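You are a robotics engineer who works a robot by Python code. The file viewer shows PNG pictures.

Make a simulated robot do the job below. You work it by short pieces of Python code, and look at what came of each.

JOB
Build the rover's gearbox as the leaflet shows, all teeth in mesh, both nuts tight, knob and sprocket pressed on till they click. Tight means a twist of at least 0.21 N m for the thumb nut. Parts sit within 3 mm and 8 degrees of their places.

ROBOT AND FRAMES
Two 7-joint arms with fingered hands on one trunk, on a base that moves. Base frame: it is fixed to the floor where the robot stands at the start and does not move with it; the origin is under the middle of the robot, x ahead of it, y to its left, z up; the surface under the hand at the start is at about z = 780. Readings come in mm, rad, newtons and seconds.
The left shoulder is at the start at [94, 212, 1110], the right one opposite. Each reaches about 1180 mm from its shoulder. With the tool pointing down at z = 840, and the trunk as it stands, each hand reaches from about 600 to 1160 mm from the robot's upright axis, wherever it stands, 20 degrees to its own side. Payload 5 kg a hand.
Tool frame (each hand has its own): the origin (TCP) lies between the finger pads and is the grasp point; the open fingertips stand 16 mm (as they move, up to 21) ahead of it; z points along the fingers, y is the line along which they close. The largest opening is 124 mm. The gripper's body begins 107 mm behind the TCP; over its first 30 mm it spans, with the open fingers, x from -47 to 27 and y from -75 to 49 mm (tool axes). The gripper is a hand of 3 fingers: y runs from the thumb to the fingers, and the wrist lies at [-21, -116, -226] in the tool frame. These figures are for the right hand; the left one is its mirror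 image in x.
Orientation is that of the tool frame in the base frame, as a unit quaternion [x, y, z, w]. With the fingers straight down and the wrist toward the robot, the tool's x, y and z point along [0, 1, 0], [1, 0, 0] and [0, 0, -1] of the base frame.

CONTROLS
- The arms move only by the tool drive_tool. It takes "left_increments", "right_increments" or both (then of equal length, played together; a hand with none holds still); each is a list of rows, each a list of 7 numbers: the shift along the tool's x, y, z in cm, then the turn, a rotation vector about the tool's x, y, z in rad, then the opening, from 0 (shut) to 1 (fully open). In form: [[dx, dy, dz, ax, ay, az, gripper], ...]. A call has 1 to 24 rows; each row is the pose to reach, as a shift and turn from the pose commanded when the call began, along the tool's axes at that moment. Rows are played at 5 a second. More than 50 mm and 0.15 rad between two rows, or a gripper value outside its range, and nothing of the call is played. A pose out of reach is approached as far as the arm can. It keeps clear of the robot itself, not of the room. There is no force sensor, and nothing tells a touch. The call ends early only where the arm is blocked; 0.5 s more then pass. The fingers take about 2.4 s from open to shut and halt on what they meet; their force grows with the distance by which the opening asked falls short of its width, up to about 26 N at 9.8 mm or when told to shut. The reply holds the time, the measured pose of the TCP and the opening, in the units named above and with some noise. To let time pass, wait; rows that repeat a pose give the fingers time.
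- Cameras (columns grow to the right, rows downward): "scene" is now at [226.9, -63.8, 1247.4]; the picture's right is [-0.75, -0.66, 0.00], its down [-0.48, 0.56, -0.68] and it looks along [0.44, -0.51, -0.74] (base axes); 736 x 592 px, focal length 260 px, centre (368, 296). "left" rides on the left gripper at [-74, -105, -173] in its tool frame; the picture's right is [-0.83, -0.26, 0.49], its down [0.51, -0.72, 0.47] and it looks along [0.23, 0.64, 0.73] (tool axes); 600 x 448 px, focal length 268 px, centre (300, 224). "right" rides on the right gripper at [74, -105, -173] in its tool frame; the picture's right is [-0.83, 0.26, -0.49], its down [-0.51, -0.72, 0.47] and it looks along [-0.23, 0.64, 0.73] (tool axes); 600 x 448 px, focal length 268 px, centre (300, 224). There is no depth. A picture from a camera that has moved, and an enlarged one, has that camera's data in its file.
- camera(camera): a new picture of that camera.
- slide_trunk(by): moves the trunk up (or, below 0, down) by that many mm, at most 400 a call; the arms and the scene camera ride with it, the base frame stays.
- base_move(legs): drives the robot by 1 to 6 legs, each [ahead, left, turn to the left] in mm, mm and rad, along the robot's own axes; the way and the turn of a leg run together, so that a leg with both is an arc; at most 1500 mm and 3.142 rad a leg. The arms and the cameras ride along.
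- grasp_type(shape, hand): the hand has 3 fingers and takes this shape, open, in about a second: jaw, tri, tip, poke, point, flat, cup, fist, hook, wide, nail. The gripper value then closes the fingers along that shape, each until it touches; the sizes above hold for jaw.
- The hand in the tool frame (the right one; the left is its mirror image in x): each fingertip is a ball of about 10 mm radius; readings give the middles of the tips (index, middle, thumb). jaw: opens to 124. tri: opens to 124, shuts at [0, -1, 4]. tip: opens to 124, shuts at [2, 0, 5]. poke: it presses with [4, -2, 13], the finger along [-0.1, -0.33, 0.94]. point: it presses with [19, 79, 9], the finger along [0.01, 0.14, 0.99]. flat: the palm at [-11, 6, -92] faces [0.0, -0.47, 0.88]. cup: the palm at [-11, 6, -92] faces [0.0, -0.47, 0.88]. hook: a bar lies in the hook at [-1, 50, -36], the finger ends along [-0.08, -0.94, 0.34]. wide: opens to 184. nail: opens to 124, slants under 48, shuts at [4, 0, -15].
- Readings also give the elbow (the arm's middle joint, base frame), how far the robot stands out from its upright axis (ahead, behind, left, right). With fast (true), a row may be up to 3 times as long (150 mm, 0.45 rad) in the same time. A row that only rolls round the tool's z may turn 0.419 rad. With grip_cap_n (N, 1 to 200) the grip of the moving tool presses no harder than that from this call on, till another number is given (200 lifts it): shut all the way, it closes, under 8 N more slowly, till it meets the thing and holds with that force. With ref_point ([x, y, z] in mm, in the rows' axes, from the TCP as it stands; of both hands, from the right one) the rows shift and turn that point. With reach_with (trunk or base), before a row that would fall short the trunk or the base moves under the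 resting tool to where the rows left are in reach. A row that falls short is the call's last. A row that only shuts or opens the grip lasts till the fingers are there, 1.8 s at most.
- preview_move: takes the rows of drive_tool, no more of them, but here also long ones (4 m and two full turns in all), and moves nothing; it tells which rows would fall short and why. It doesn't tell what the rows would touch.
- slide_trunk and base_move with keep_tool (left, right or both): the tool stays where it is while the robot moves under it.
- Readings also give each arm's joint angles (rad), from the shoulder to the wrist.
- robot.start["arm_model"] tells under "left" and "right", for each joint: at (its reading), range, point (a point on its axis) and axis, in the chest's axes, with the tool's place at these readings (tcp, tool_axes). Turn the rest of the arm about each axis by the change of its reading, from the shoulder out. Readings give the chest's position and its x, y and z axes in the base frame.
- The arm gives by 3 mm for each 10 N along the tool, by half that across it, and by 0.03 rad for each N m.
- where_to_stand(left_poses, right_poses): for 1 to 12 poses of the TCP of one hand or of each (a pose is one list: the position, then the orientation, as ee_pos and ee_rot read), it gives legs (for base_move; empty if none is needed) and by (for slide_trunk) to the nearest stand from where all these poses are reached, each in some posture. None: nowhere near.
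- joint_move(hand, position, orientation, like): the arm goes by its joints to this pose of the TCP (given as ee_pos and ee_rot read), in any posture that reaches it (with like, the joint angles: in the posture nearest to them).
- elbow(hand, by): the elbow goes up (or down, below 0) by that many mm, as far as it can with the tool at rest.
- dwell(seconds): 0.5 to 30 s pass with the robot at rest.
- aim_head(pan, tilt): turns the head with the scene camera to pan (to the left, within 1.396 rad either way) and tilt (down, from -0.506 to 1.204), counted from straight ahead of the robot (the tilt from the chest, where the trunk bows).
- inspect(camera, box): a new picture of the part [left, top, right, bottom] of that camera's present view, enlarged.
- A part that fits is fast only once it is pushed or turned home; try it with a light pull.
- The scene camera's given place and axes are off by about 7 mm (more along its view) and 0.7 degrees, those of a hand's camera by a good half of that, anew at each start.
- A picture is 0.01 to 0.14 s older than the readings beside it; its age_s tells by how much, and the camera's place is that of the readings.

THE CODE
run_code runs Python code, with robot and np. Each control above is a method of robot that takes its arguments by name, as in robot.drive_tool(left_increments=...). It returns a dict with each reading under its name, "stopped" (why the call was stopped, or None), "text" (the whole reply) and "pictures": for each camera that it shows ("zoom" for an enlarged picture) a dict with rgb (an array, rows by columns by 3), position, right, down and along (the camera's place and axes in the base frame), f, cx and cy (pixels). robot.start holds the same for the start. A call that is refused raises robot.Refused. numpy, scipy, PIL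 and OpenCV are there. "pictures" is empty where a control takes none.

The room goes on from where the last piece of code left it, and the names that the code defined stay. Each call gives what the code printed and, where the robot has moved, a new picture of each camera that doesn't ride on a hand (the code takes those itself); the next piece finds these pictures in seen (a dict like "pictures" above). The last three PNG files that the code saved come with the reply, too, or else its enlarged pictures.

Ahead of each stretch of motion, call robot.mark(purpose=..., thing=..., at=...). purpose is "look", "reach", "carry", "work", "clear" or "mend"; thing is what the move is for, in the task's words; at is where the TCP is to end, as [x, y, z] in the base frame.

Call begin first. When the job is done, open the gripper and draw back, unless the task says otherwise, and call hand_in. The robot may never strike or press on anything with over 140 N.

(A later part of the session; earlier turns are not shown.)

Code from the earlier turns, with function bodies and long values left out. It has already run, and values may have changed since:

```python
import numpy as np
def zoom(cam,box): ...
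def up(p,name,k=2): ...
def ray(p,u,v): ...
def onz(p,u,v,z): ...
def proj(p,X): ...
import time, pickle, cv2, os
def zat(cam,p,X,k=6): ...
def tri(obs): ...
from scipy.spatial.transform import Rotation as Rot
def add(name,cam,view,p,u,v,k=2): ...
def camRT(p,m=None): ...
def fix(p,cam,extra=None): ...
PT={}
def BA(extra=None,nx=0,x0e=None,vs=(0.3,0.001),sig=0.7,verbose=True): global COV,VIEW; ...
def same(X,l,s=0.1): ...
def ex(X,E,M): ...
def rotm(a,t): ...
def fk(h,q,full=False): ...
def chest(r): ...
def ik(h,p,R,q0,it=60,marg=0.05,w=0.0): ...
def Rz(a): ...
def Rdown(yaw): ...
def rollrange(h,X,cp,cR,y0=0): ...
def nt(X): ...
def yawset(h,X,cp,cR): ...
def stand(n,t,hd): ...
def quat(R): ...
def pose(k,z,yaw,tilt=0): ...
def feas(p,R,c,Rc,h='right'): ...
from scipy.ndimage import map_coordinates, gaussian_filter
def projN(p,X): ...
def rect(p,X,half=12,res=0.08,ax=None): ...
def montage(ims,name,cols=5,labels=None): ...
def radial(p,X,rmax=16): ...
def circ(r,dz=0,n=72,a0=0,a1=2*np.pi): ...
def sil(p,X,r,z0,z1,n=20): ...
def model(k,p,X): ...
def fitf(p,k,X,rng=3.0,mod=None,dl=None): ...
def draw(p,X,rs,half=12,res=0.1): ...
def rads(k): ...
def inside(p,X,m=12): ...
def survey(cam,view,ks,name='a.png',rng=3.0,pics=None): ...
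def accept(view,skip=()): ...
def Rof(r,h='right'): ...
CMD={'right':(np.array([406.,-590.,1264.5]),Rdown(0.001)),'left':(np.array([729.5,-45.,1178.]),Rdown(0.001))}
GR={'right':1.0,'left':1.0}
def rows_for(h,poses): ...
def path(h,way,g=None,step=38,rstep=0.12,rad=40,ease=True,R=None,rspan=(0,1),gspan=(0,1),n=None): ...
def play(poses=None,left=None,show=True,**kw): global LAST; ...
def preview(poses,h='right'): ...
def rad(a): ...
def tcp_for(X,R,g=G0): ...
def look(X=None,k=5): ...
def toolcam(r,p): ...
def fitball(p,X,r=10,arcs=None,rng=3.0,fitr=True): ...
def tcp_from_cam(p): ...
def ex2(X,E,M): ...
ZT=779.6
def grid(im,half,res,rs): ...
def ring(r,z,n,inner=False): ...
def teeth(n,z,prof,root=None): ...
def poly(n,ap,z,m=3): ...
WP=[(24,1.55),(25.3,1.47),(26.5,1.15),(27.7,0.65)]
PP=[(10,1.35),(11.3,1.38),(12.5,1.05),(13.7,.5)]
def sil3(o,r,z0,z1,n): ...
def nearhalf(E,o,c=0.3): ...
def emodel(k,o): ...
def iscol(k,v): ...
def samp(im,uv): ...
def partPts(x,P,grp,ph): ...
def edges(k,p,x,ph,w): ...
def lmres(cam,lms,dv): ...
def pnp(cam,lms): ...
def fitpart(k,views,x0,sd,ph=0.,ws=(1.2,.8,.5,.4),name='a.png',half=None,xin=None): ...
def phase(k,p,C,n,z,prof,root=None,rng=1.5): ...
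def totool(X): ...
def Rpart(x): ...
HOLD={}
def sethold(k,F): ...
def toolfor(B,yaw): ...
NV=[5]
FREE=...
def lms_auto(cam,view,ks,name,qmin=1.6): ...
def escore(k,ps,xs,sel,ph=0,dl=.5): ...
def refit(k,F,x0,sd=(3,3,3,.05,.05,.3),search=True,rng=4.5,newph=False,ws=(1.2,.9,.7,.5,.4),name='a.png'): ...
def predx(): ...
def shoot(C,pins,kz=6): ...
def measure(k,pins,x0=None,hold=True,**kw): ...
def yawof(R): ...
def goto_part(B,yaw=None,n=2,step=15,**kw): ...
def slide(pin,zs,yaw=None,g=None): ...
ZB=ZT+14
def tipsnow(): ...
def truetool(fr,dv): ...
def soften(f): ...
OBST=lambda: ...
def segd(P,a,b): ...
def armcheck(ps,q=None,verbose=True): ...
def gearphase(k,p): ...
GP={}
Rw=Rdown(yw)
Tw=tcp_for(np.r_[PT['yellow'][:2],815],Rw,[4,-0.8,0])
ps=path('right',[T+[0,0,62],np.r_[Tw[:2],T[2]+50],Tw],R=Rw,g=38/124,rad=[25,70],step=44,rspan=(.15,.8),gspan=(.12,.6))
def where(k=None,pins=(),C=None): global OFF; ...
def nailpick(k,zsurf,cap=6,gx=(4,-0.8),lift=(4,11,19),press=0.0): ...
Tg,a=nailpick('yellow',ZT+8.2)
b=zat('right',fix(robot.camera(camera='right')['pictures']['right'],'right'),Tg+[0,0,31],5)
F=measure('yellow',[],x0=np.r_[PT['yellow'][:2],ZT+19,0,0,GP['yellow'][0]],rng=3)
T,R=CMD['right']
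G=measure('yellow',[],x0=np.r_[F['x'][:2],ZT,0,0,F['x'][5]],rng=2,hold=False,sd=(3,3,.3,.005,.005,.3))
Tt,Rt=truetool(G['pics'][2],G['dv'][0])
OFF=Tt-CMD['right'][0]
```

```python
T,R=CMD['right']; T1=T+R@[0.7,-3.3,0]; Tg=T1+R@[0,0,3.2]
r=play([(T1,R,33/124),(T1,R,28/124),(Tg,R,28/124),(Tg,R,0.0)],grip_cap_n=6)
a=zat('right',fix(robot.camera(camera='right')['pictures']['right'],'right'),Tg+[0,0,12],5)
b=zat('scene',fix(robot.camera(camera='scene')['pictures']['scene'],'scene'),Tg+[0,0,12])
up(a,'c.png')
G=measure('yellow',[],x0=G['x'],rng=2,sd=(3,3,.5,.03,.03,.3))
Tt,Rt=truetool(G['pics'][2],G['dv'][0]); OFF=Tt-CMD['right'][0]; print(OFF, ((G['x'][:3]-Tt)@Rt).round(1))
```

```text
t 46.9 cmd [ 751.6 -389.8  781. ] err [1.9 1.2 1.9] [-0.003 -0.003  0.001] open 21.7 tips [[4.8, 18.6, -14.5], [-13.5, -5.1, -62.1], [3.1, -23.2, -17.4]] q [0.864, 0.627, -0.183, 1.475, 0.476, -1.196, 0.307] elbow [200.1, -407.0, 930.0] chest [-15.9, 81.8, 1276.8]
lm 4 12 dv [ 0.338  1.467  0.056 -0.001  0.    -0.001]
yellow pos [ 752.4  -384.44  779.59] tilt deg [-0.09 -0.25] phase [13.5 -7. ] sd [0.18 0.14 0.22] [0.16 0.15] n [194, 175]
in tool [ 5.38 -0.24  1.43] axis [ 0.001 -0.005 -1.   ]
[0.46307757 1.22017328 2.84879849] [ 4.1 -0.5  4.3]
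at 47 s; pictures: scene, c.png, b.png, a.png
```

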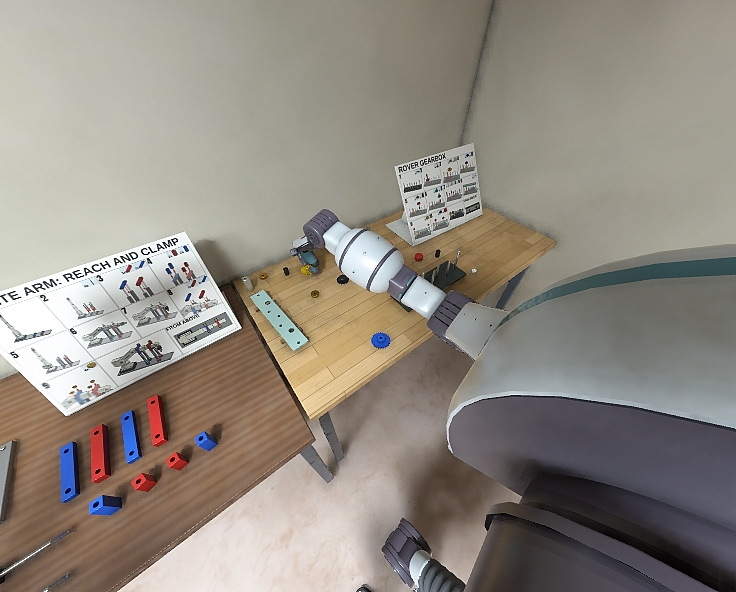

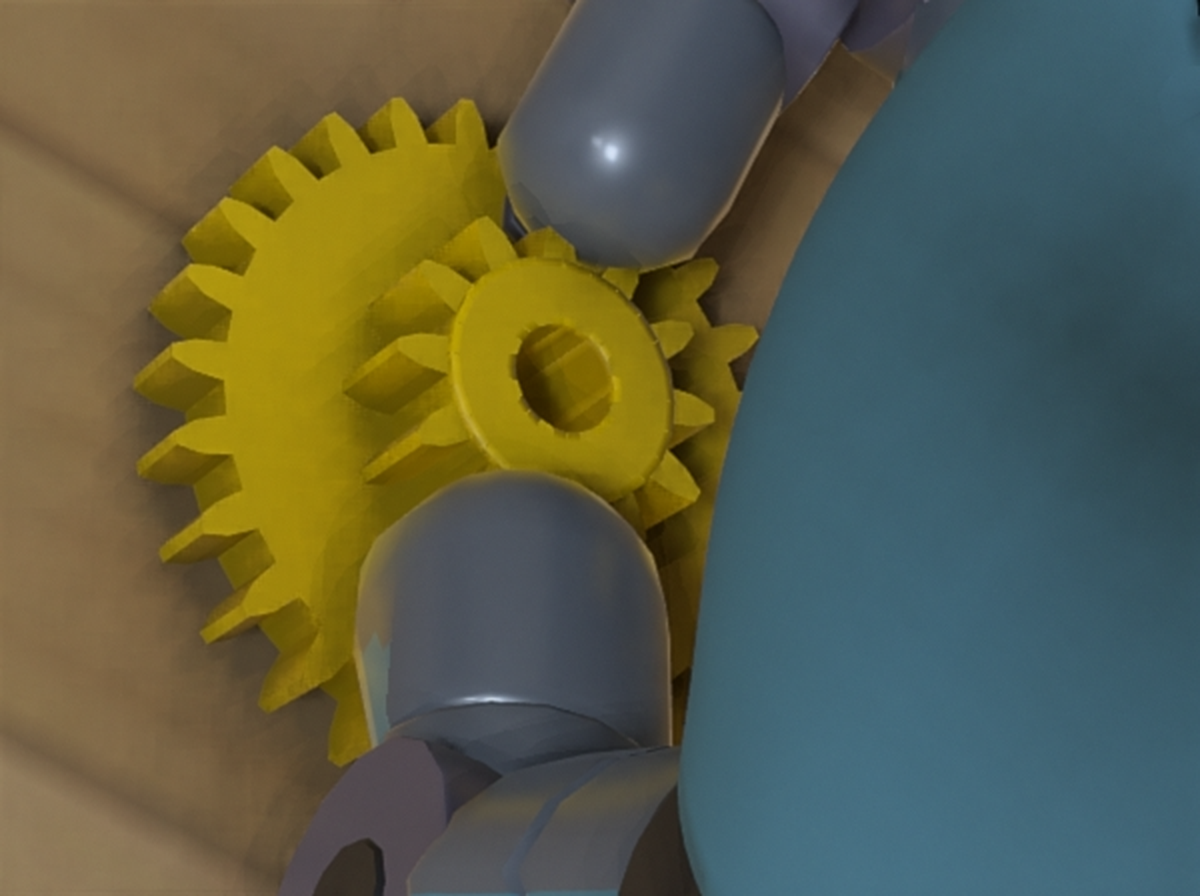

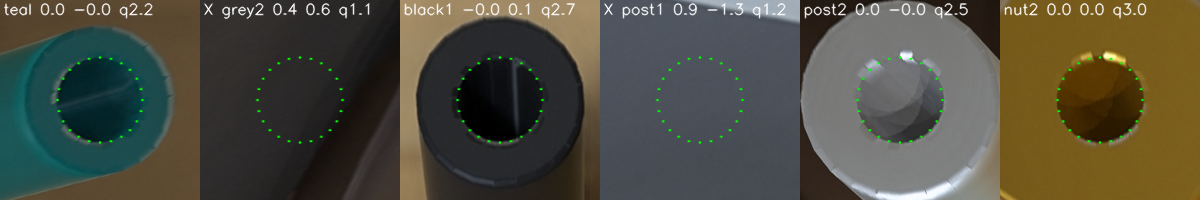

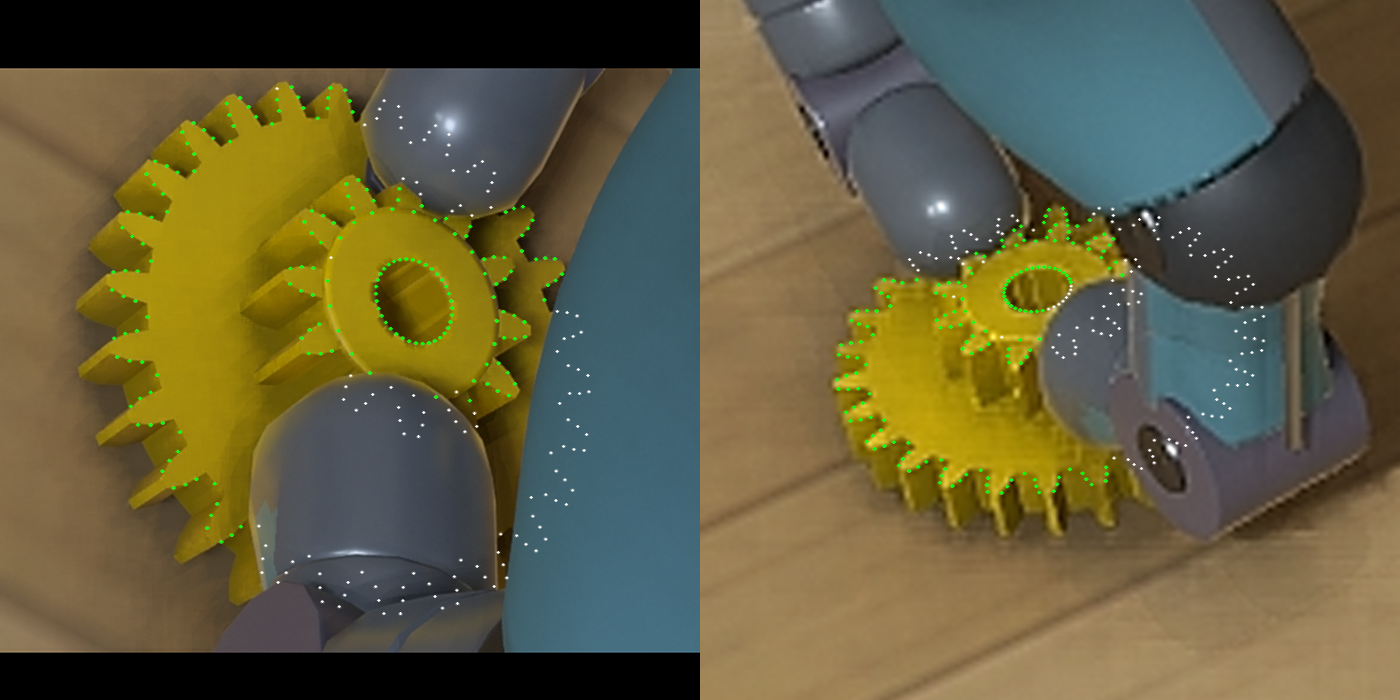

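```python
def mesh_err(pinA,pinB,php,phw):
    d=PT[pinB]-PT[pinA]; th=np.arctan2(d[1],d[0])
    s=(php-th)*12/(2*np.pi)+(phw-th-np.pi)*26/(2*np.pi)
    return ((s%1)-.5)*2*np.pi/26     # wheel must turn by minus this
def wheelphase(R): 
    M=R@HOLD['R']; return np.arctan2(M[1,0],M[0,0])
def meshyaw(pinA,pinB,php,yaw):
    return yaw-mesh_err(pinA,pinB,php,wheelphase(toolfor([0,0,0],yaw)[1]))
def same_hold(a,b):
    return float(np.abs(gaussian_filter(a['rgb'].astype(float),(1,1,0))-gaussian_filter(b['rgb'].astype(float),(1,1,0))).mean())
T,R=CMD['right']
robot.mark(purpose='carry',thing='yellow gear',at=np.r_[PT['A2'][:2],806].tolist())
r=play([(T+[0,0,z],R,0.0) for z in (4,11,19)])
F=measure('yellow',[],rng=2)
ok=F['x'][2]>ZT+15 and np.hypot(*F['x'][3:5])<0.1
if ok:
    yaw=meshyaw('A1','A2',rad(-17.2),rad(0)); print(np.degrees(yaw))
    HOLD['p']+=[0,0,1.5]
    T,R=CMD['right']; T2,R2=toolfor(PT['A2']+[0,0,5],yaw)
    ps=path('right',[np.r_[T[:2],T2[2]+36],T2+[0,0,36],T2],R=R2,rad=[75,25],step=38,rspan=(.2,.85)); print(len(ps)); armcheck(ps)
    r=play(ps)
    F=measure('yellow',['S1','S2'],rng=3); print(F['x'][:3]-PT['A2'])
    montage([F['pics'][0]['rgb'],F['pics'][1]['rgb']],'c.png')
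```

```text
t 48.0 cmd [ 751.6 -389.8  800. ] err [1.  1.9 1.7] [-0.    -0.003 -0.001] open 19.4 tips [[5.0, 19.3, -14.2], [-13.4, -3.0, -70.9], [3.0, -22.3, -16.5]] q [0.873, 0.635, -0.178, 1.501, 0.483, -1.23, 0.312] elbow [202.0, -411.8, 931.3] chest [-15.9, 81.8, 1276.8]
lm 4 11 dv [ 0.605  1.286  0.57   0.    -0.001 -0.001]
yellow pos [ 752.14 -383.28  796.  ] tilt deg [-1.77 -5.23] phase [13.7 -7. ] sd [0.18 0.14 0.23] [0.18 0.16] n [195, 172]
in tool [ 6.46 -0.72  4.02] axis [ 0.013 -0.095 -0.995]
-3.223130307428373
18
arm clearance (58, 0) end elbow [-113. -483.  965.] q [-0.02  0.78  0.76  1.97  1.03 -1.39 -0.13]
t 52.0 cmd [ 387.6 -574.7  869. ] err [1.7 2.1 0.4] [ 0.    -0.     0.002] open 19.0 tips [[5.2, 17.3, -14.0], [-13.4, -3.0, -70.9], [3.0, -22.3, -16.5]] q [-0.002, 0.768, 0.759, 1.97, 1.021, -1.408, -0.131] elbow [-109.4, -483.5, 958.3] chest [-16.0, 79.7, 1275.3]
lm 8 17 dv [ 0.951  0.331 -0.4    0.001 -0.001 -0.002]
yellow pos [ 388.3  -569.04  862.78] tilt deg [-0.44 -2.53] phase [21.3 -7. ] sd [0.13 0.18 0.23] [0.16 0.15] n [190, 218]
in tool [5.65 1.02 6.27] axis [ 0.018 -0.14  -0.99 ]
[ 1.61521256 -0.89762499  4.0781227 ]
at 52 s; pictures: scene, b.png, a.png, c.png
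```

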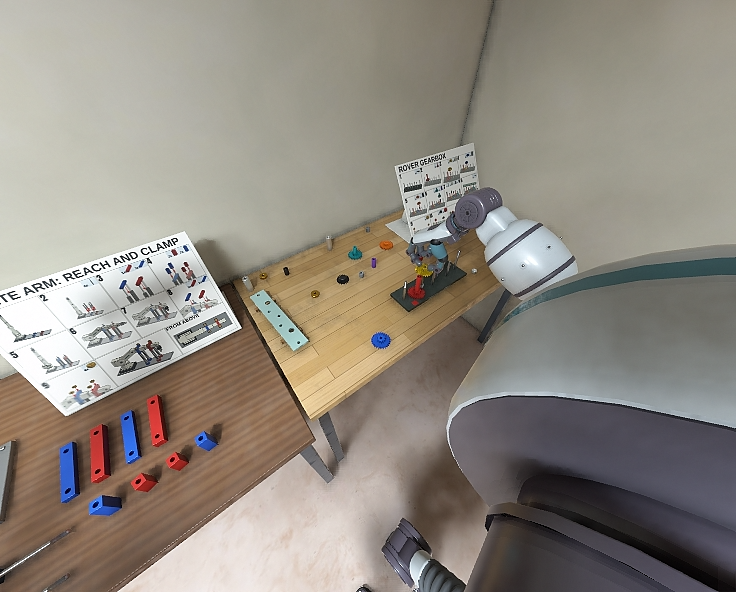

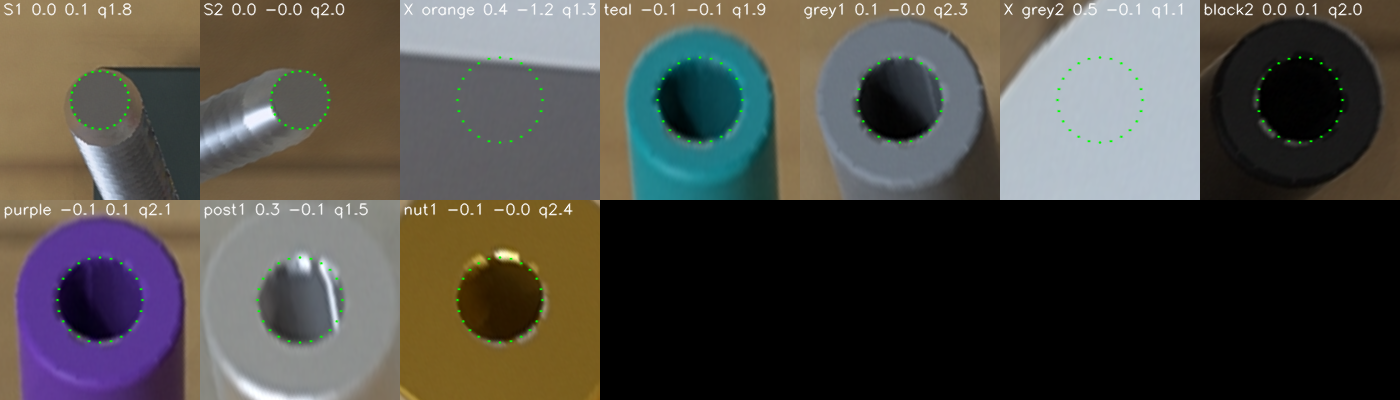

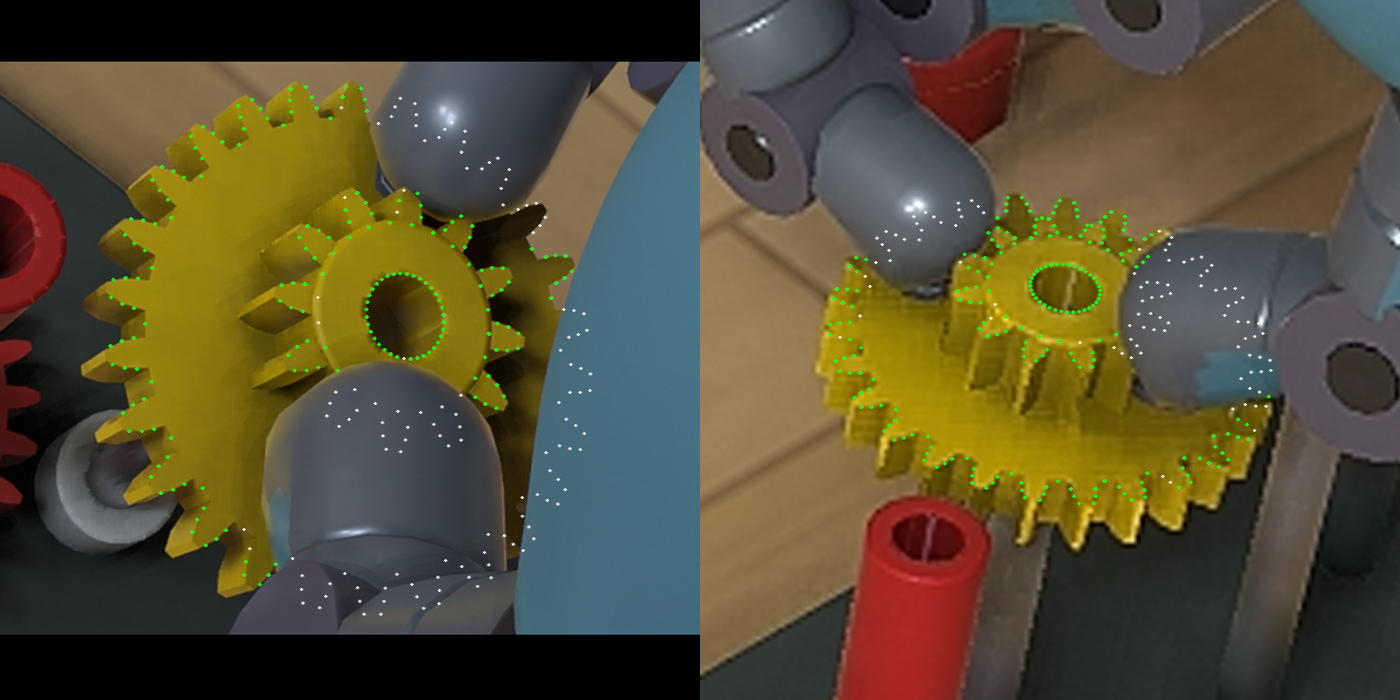

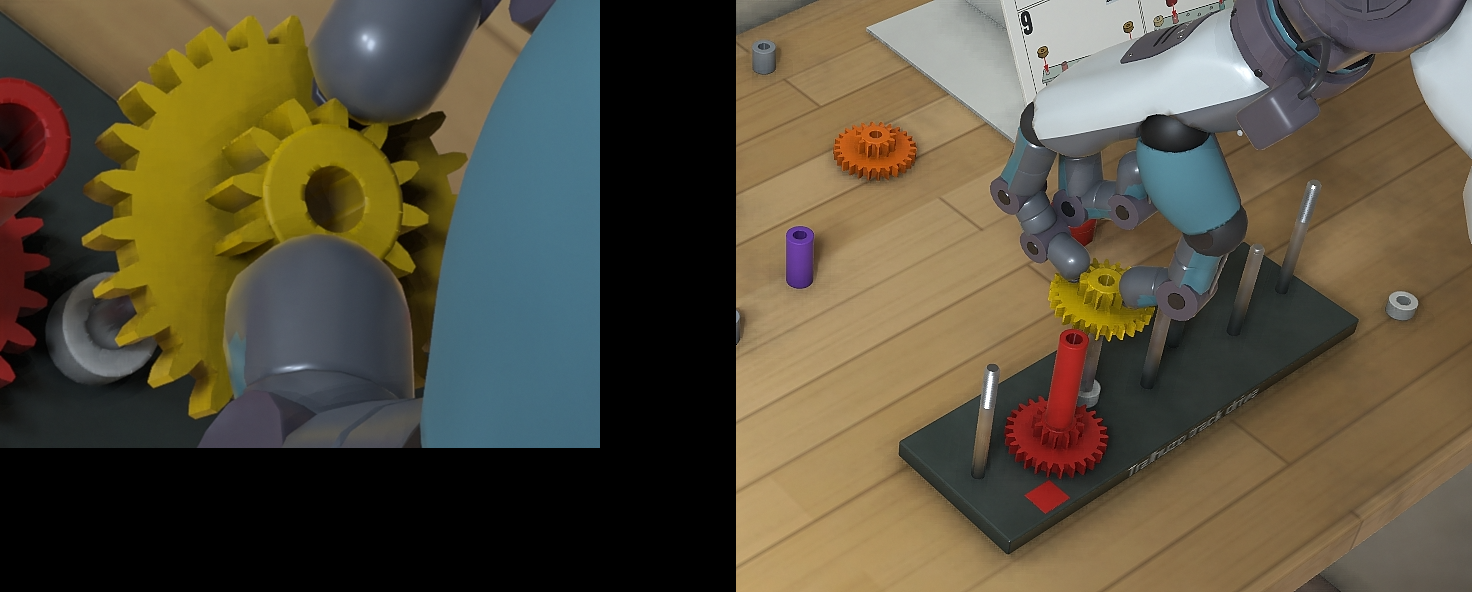

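```python
z0=PT['A2'][2]
r=play(slide('A2',z0+np.array([3,1.2,-1.5,-5,-10,-16])))
F=measure('yellow',['S1','S2'],rng=3); print(F['x'][:3]-PT['A2'])
zr,zs=F['pics'][:2]
def placed_phase(k,pin,zb,pics,lms):
    out=[]
    for cam,z,l in zip(('right','scene'),pics,lms):
        p=fix(z,cam,pnp(cam,l)[0]); C=np.r_[PT[pin][:2],zb]
        a=phase(k,p,C,26,8,WP,23.5,rng=.5); b=phase(k,p,C,12,17.3,PP,None,.5); out.append((np.degrees(a[1]).round(1),round(float(a[0]),1),np.degrees(b[1]).round(1),round(float(b[0]),1)))
    return out
zr2=zat('right',fix(F['pics'][2],'right'),np.r_[PT['A1'][:2],805],5)
print(placed_phase('red','A1',ZB,(zr2,zs),F['lms']))
montage([zr2['rgb'],zs['rgb']],'c.png')
```

```text
t 53.5 cmd [ 386.2 -573.9  848.9] err [1.6 1.7 2.5] [ 0.005 -0.005 -0.001] open 19.1 tips [[4.9, 18.6, -14.8], [-13.4, -3.0, -70.9], [3.0, -22.3, -16.5]] q [0.002, 0.775, 0.723, 1.943, 1.014, -1.412, -0.124] elbow [-106.1, -482.1, 957.8] chest [-16.0, 79.5, 1275.4]
lm 9 17 dv [ 0.137  0.643  1.17   0.    -0.001 -0.001]
yellow pos [ 386.61 -568.1   844.22] tilt deg [-1.65 -0.36] phase [22.1 -7. ] sd [0.13 0.18 0.24] [0.18 0.16] n [174, 189]
in tool [5.71 0.74 4.77] axis [ 0.046 -0.147 -0.988]
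[ -0.06901408   0.04028853 -14.47877089]
[(np.float64(4.6), 8.2, np.float64(26.2), 5.6), (np.float64(4.6), 5.5, np.float64(25.0), 3.8)]
at 54 s; pictures: scene, b.png, a.png, c.png
```

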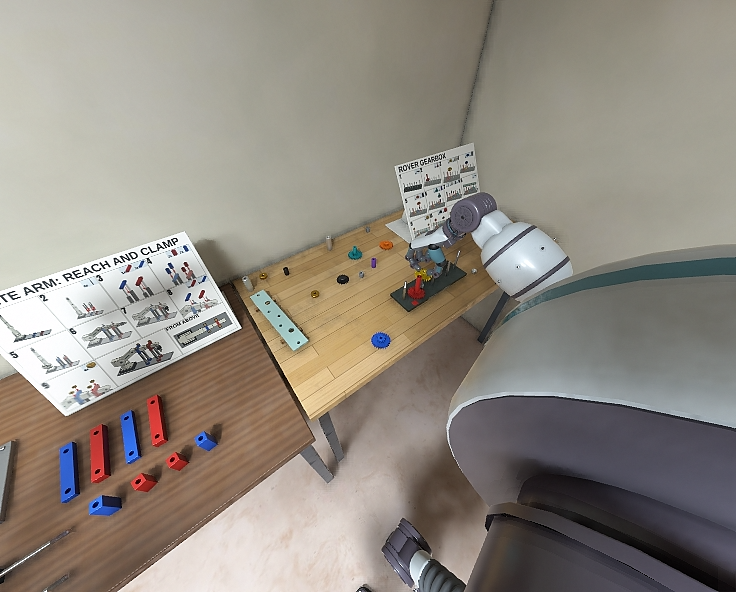

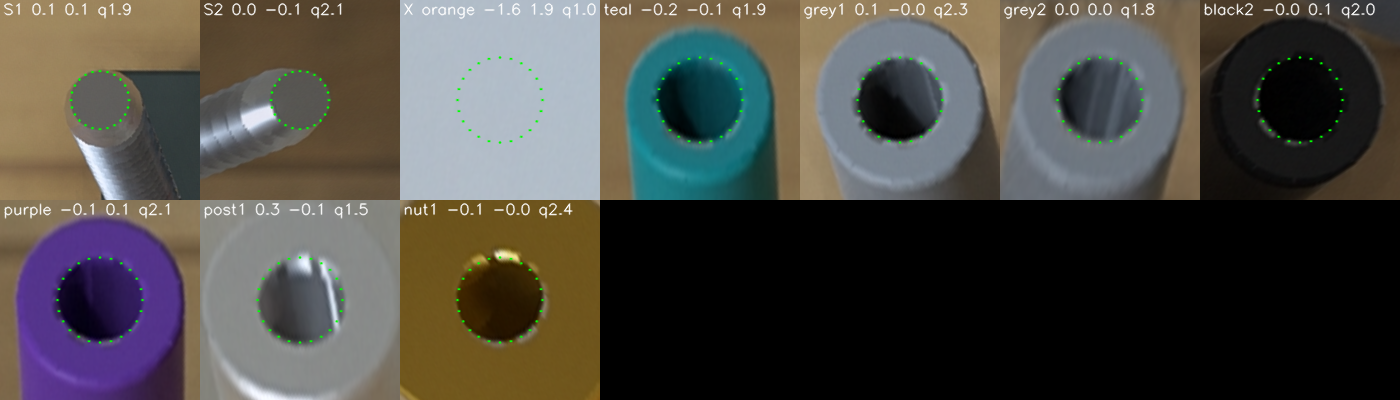

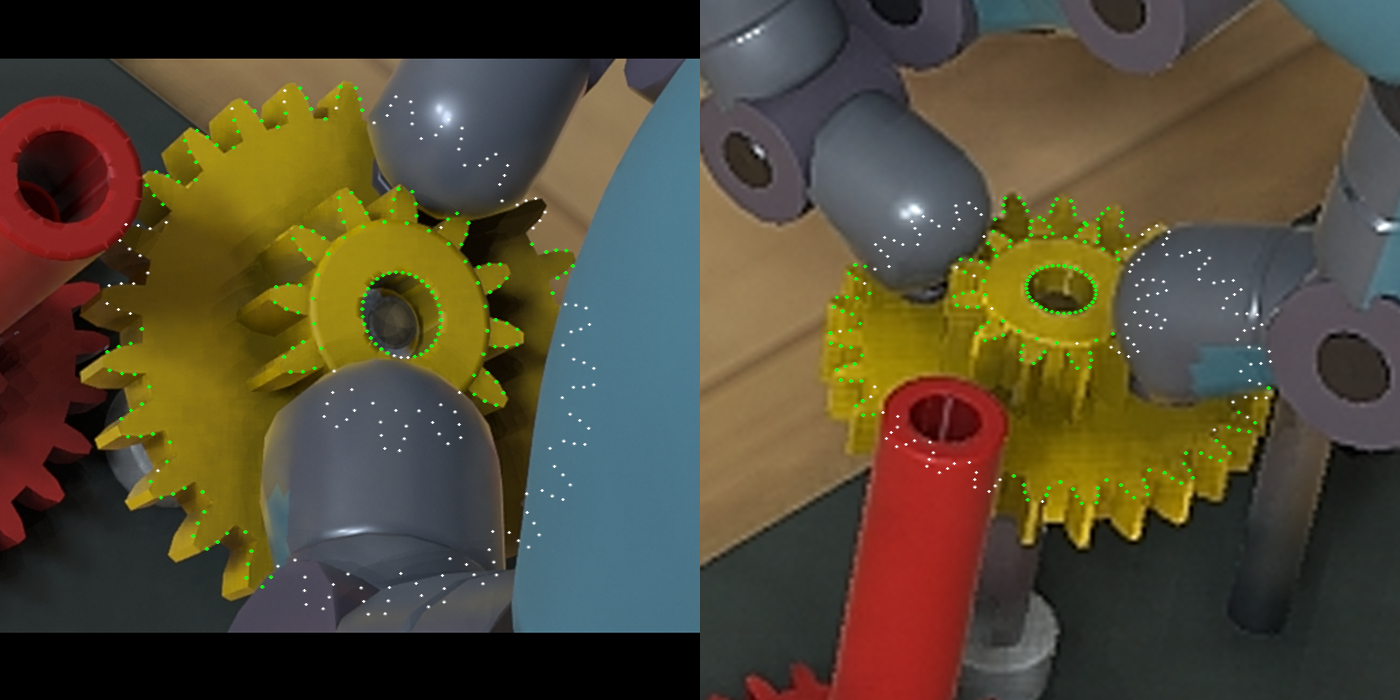

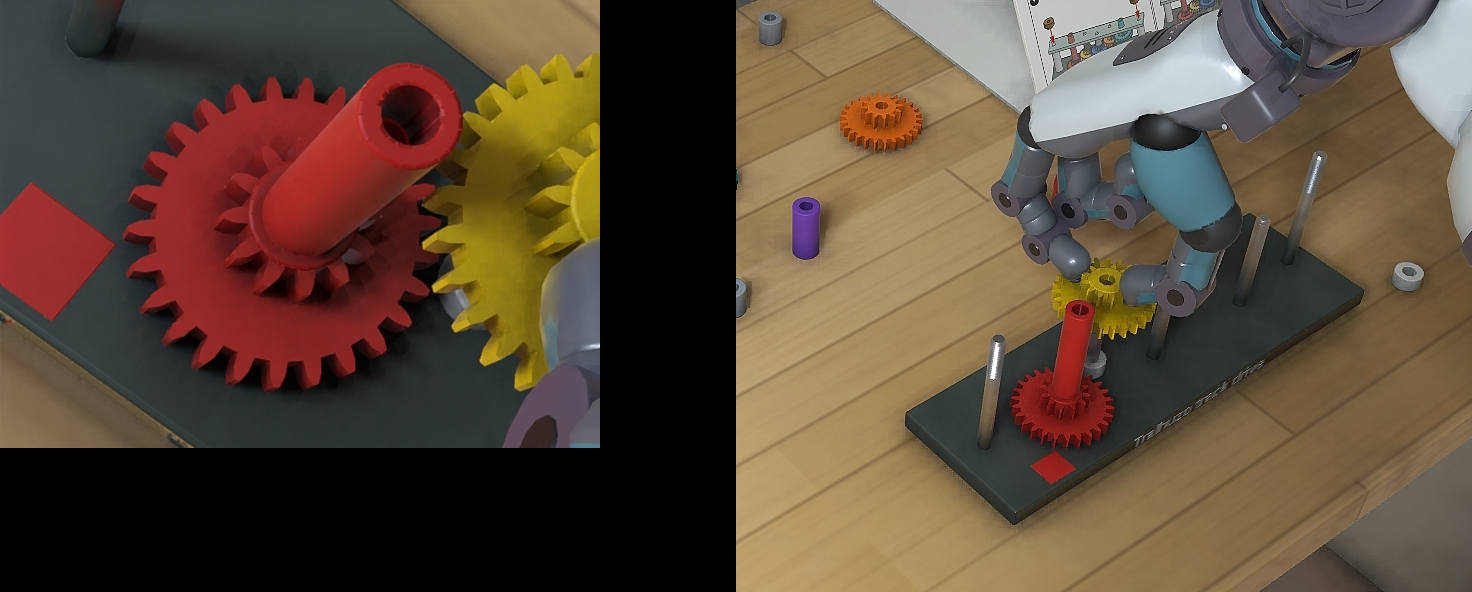

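```python
G=fitpart('red',[('right',zr2,F['lms'][0]),('scene',zs,F['lms'][1])],np.r_[PT['A1'][:2],ZB,0,0,rad(4.6)],[1,1,1,.01,.01,.1],ph=rad(26-4.6),ws=(.7,.5,.4))
php=G['x'][5]+G['ph']
print('mesh err now',np.degrees(mesh_err('A1','A2',php,F['x'][5])),'yaw',np.degrees(yawof(CMD['right'][1])))
```

```text
red pos [ 380.22 -529.67  793.9 ] tilt deg [-0.11 -0.06] phase [ 4.6 20.8] sd [0.08 0.11 0.18] [0.04 0.04] n [321, 333]
mesh err now 6.137919100064864 yaw -3.116775624136444
at 54 s; pictures: a.png
```

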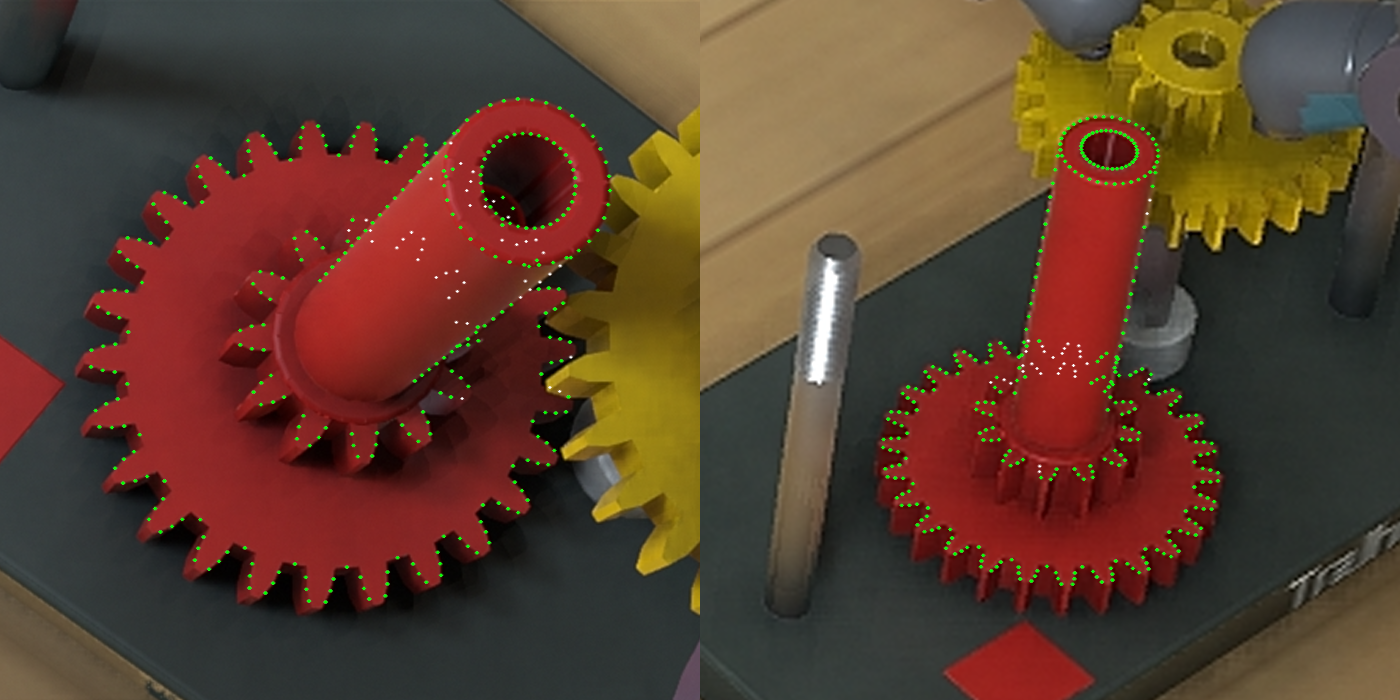

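```python
y0=yawof(CMD['right'][1]); y1=meshyaw('A1','A2',php,y0); print(np.degrees(y1))
ps=[]
for z,f in ((838,.25),(829,.6),(820,.9),(814,1),(811,1),(808,1),(805.5,1),(803.3,1)): ps+=slide('A2',[z],yaw=y0+(y1-y0)*f)
r=play(ps)
F=measure('yellow',['S1','S2'],rng=3); print(F['x'][:3]-PT['A2'], F['x'][2]-ZB)
montage([F['pics'][0]['rgb'],F['pics'][1]['rgb']],'c.png')
```

```text
-9.216677783060298
t 55.4 cmd [ 385.7 -574.   807.9] err [1.2 2.1 1.5] [ 0.003 -0.001  0.004] open 19.1 tips [[5.3, 18.8, -14.9], [-13.4, -3.0, -70.9], [3.0, -22.3, -16.5]] q [0.01, 0.73, 0.679, 1.909, 0.944, -1.367, -0.054] elbow [-111.2, -466.1, 941.6] chest [-16.1, 79.7, 1275.3]
lm 6 17 dv [ 0.25   0.753  0.095  0.001 -0.001 -0.002]
yellow pos [ 386.58 -567.71  802.75] tilt deg [ 0.01 -0.15] phase [16. -7.] sd [0.17 0.24 0.3 ] [0.32 0.27] n [114, 96]
in tool [6.1  0.66 5.36] axis [ 0.045 -0.15  -0.988]
[ -0.09657465   0.43535631 -55.95025269] 9.1485712555492
at 55 s; pictures: scene, b.png, a.png, c.png
```

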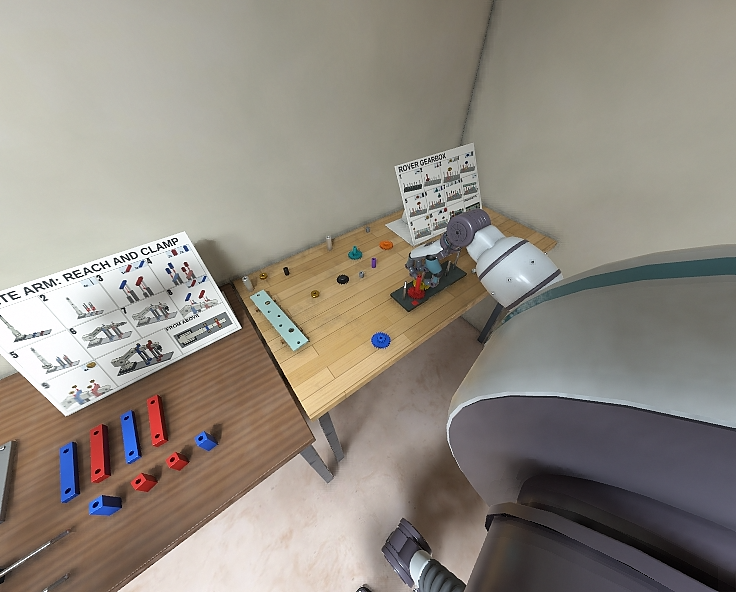

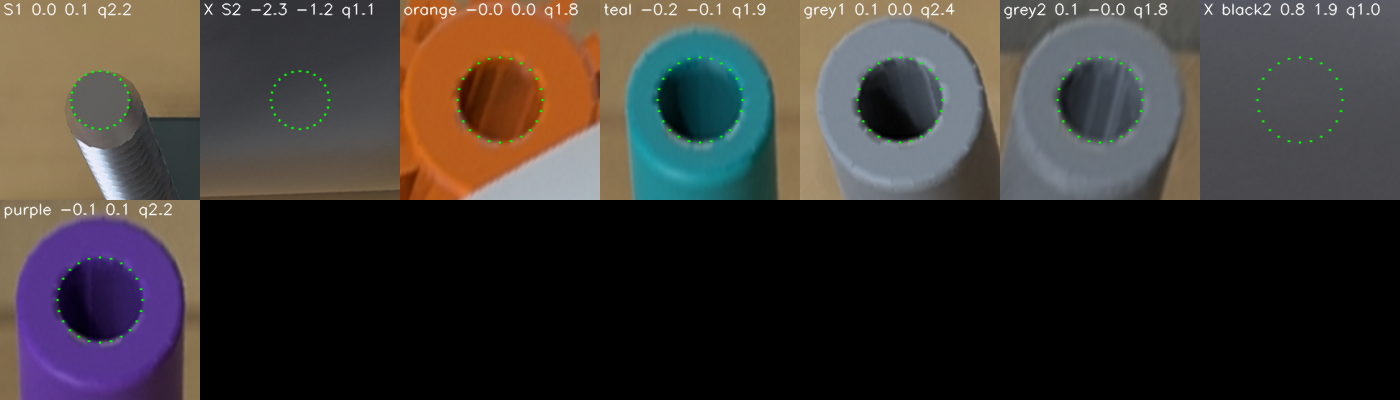

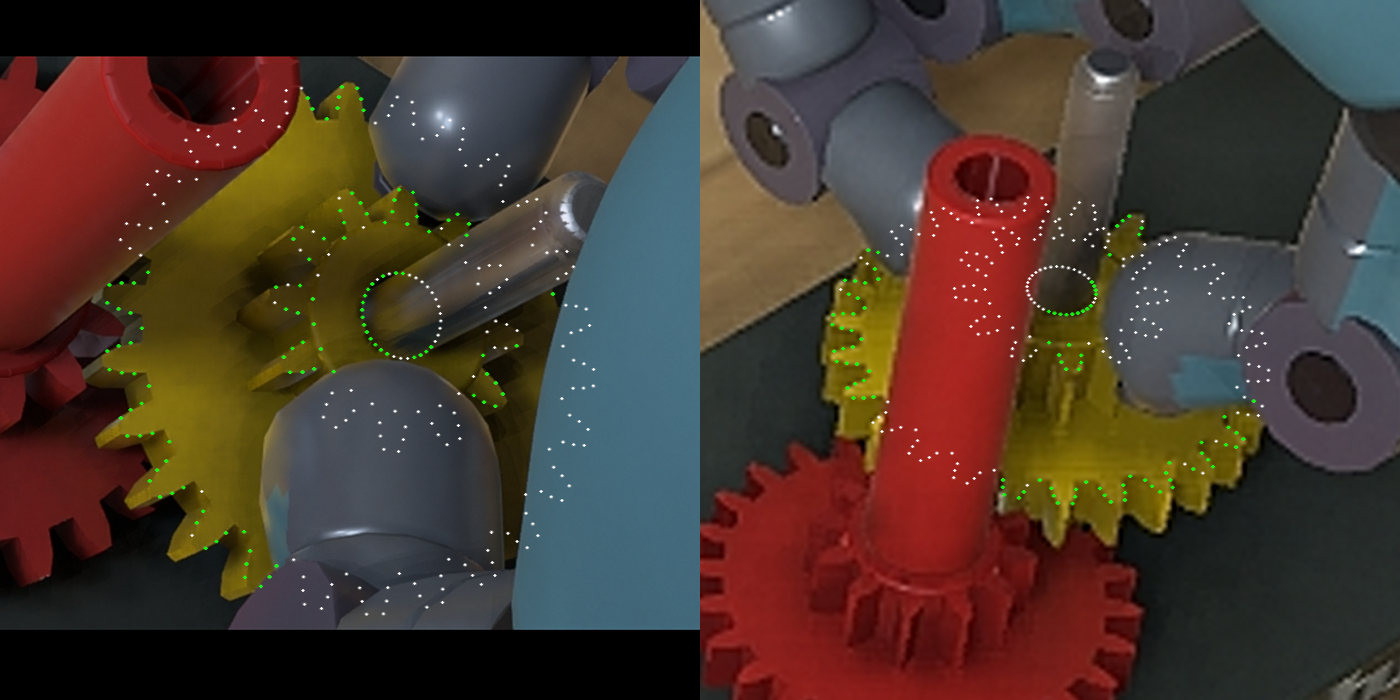

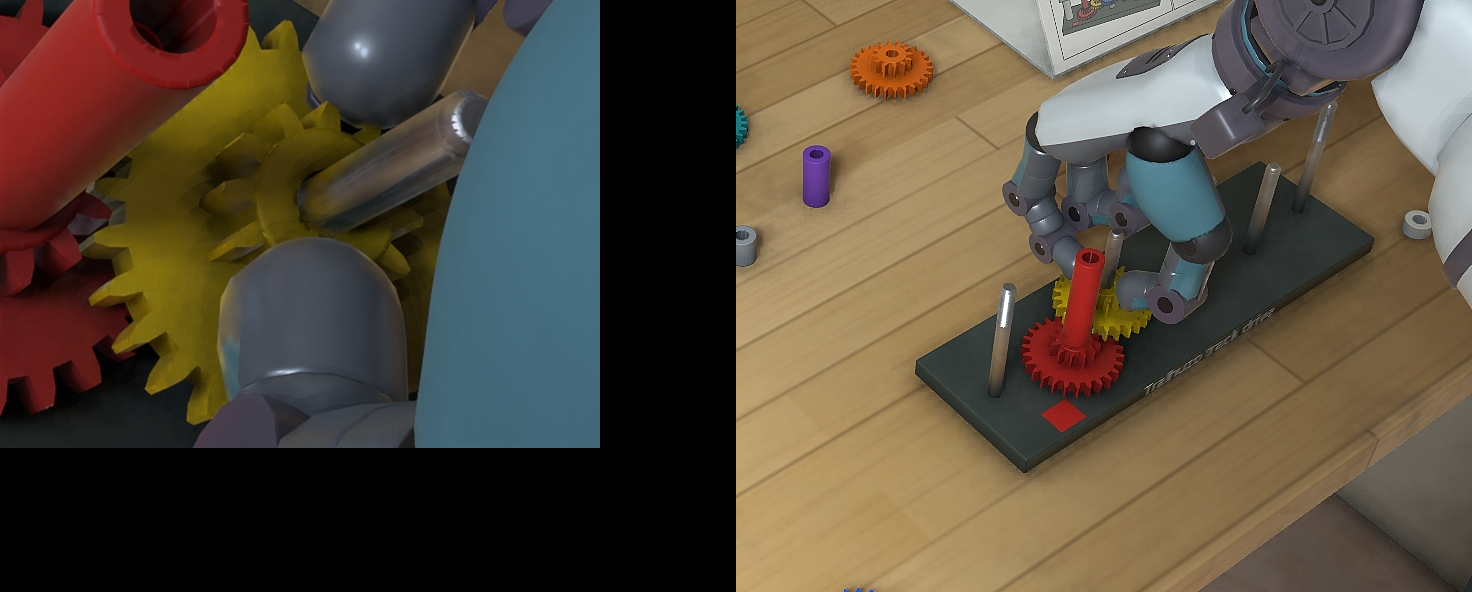

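```python
T,R=CMD['right']
def Rjaw(yaw,t=0.05): return Rdown(yaw)@Rot.from_rotvec([-t,0,0]).as_matrix()
print(Rjaw(0).T@[0,0,1])
robot.mark(purpose='clear',thing='yellow gear',at=(T+[0,0,80]).tolist())
r=play([(T,R,28/124)])
G0=np.array([-3.6,1.8,5.])
Rw=Rjaw(rad(-10)); Tw=tcp_for(np.r_[PT['grey1'][:2],835],Rw,G0)
ps=path('right',[T+[0,0,88],np.r_[Tw[:2],T[2]+80],Tw],R=Rw,g=0.7,rad=[22,50],step=36,rspan=(.28,.8),gspan=(.22,.8)); print(len(ps)); armcheck(ps)
print([ (p-T).round(0).tolist() for p,_,_ in ps[:6]])
```

```text
[ 0.          0.04997917 -0.99875026]
t 56.7 cmd [ 385.7 -574.   807.9] err [1.2 2.1 1.7] [ 0.004 -0.003  0.003] open 27.9 tips [[3.6, 23.4, -13.7], [-12.9, -4.5, -59.0], [2.1, -24.6, -16.4]] q [0.01, 0.728, 0.679, 1.909, 0.944, -1.367, -0.054] elbow [-109.3, -463.3, 944.6] chest [-16.1, 79.7, 1275.3]
12
arm clearance (26, 0) end elbow [  27. -479.  937.] q [ 0.4   0.79  0.23  1.87  0.68 -1.23  0.23]
[[0.0, 0.0, 16.0], [0.0, 0.0, 38.0], [0.0, 0.0, 65.0], [15.0, 7.0, 87.0], [45.0, 21.0, 86.0], [76.0, 36.0, 85.0]]
at 57 s; pictures: scene
```

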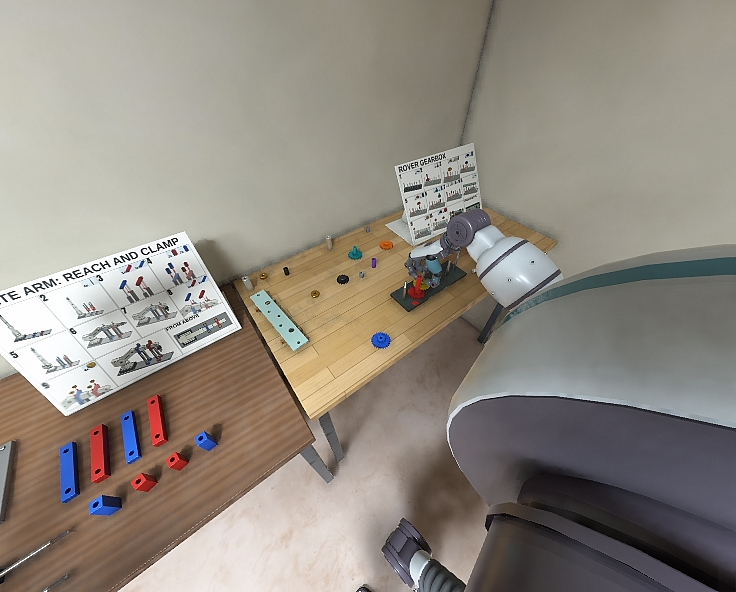

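```python
robot.mark(purpose='reach',thing='grey spacer',at=(Tw-[0,0,44]).tolist())
r=play(ps)
r=robot.grasp_type(shape='jaw',hand='right'); GR['right']=1.0
r=play(path('right',[Tw-[0,0,18]],g=32/124,n=7,gspan=(0,.3)))
Tt,Rt=where('grey1')
```

```text
t 59.5 cmd [ 581.3 -481.6  839.9] err [-0.6  1.7  3.1] [0.003 0.    0.002] open 90.3 tips [[1.3, 53.2, 5.0], [-13.0, -4.2, -57.3], [0.5, -54.4, 3.4]] q [0.403, 0.777, 0.244, 1.869, 0.677, -1.246, 0.22] elbow [28.7, -472.1, 930.3] chest [-15.9, 80.8, 1276.7]
t 62.6 cmd [ 581.3 -481.6  821.9] err [0.9 1.7 2. ] [0.003 0.    0.002] open 35.0 tips [[8.7, 25.9, 4.6], [-16.1, 26.3, 4.3], [0.5, -29.0, 4.1]] q [0.394, 0.763, 0.234, 1.848, 0.661, -1.211, 0.209] elbow [26.1, -467.1, 926.5] chest [-15.8, 80.9, 1276.7]
lm 6 true-cmd [-0.21  2.02  2.23] [0.0043 0.0006 0.001 ] part top in tool [-5.7  1.3 26.6]
at 63 s; pictures: scene, b.png, a.png
```

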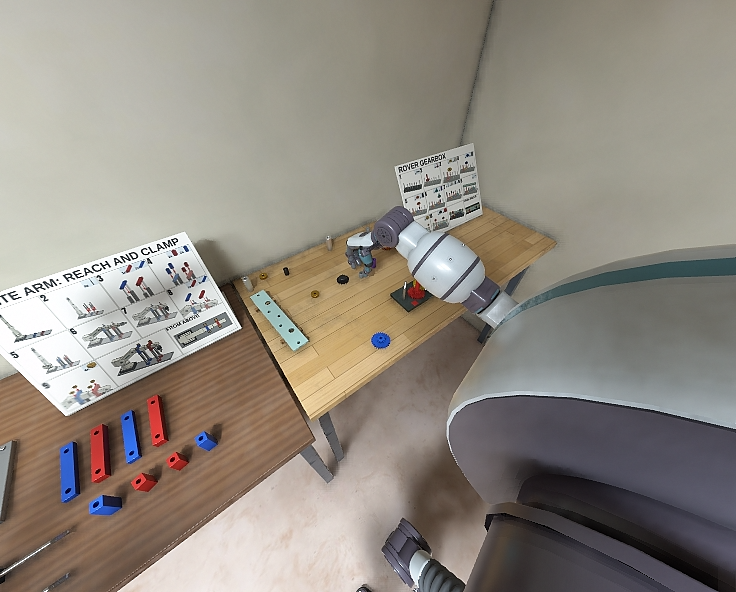

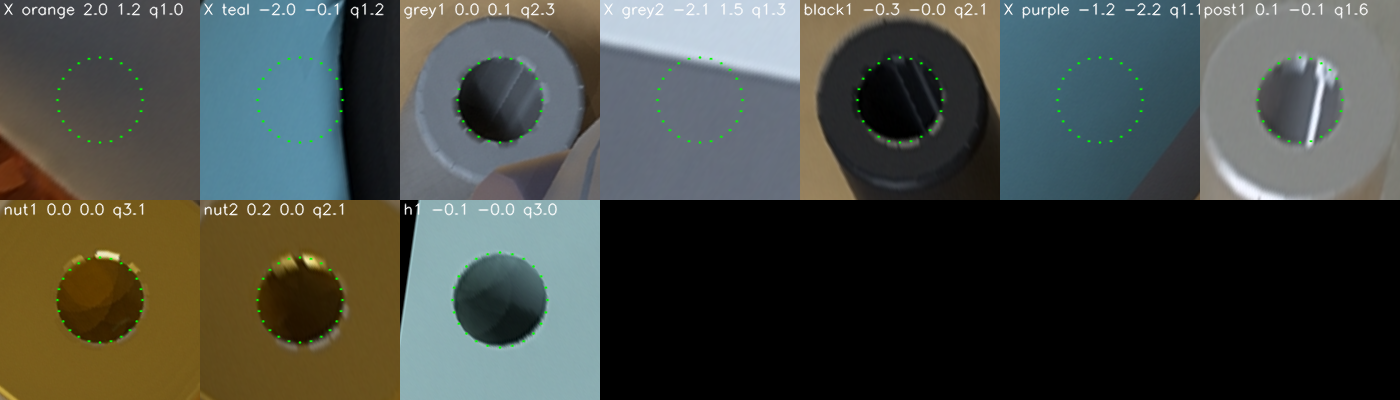

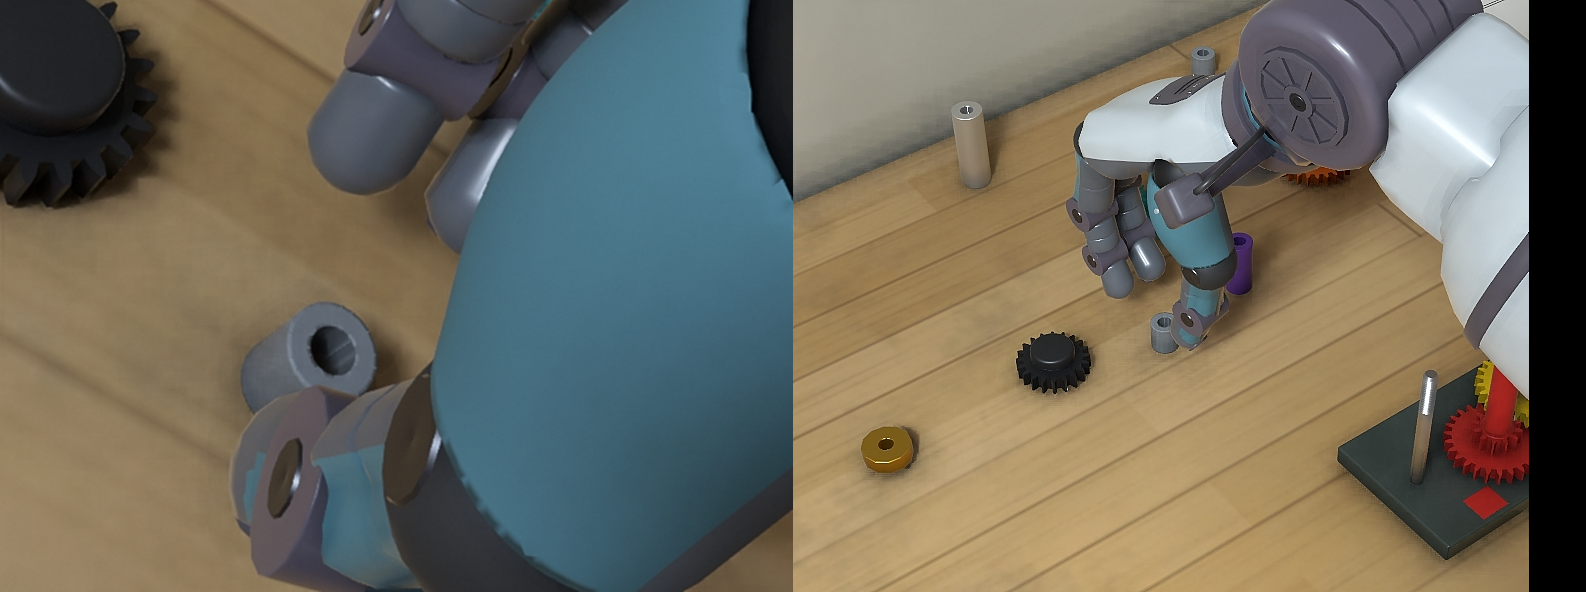

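```python
def jawpick(k,h,cap=8,g=None,G=None,lift=(5,14)):
    T,R=CMD['right']; G=G0 if G is None else np.array(G,float)
    Tg=tcp_for(np.r_[PT[k][:2],ZT+h],R,G)-OFF
    robot.mark(purpose='reach',thing=NAME[k],at=Tg.tolist())
    ps=path('right',[Tg+[0,0,min(14,(T[2]-Tg[2])*.6)],Tg],step=14,rad=6,g=g)
    play(ps+[(Tg,R,0.0)],grip_cap_n=cap)
    if k in FREE: FREE.remove(k)
    HOLD.clear(); HOLD.update(k=k,ph=0.); return Tg
NAME=dict(grey1='grey spacer',grey2='grey spacer',black1='black spacer',black2='black spacer',purple='purple spacer',w2='white spacer',blue='blue gear',orange='orange gear',teal='teal gear',post1='pillar',post2='pillar',nut1='thumb nut',nut2='thumb nut',knob='knob',sprocket='sprocket')
Tg=jawpick('grey1',12,g=26/124); R=CMD['right'][1]
robot.mark(purpose='carry',thing='grey spacer',at=np.r_[PT['A3'][:2],840].tolist())
r=play([(Tg+[0,0,z],R,0.0) for z in (5,14)])
F=measure('grey1',[],x0=np.r_[PT['grey1'][:2],ZT+14,0,0,0],rng=3,sd=(3,3,1.5,.06,.06,.01))
montage([F['pics'][0]['rgb'],F['pics'][1]['rgb']],'c.png')
```

```text
t 65.0 cmd [ 581.5 -483.6  794.3] err [2.  1.7 1.9] [0.003 0.    0.002] open 6.5 tips [[7.6, 10.8, 4.8], [-16.5, 13.9, 4.6], [0.1, -14.9, 3.3]] q [0.386, 0.744, 0.218, 1.81, 0.646, -1.166, 0.194] elbow [23.1, -456.9, 921.0] chest [-16.0, 81.1, 1276.7]
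t 65.9 cmd [ 581.5 -483.6  808.3] err [0.4 2.2 1.3] [0.003 0.    0.002] open 4.8 tips [[7.6, 10.8, 4.8], [-16.5, 13.9, 4.6], [1.0, -12.8, 4.2]] q [0.389, 0.754, 0.225, 1.826, 0.654, -1.185, 0.201] elbow [23.5, -464.8, 922.8] chest [-15.8, 81.0, 1276.7]
lm 4 12 dv [ 0.69   1.083 -0.063  0.002 -0.    -0.001]
grey1 pos [ 587.31 -487.86  789.75] tilt deg [-0.76 -4.86] phase [-0.  0.] sd [0.46 0.5  0.7 ] [0.47 0.64] n [54, 71]
in tool [-3.14  5.53 18.82] axis [-0.002 -0.036 -0.999]
at 66 s; pictures: scene, b.png, a.png, c.png
```

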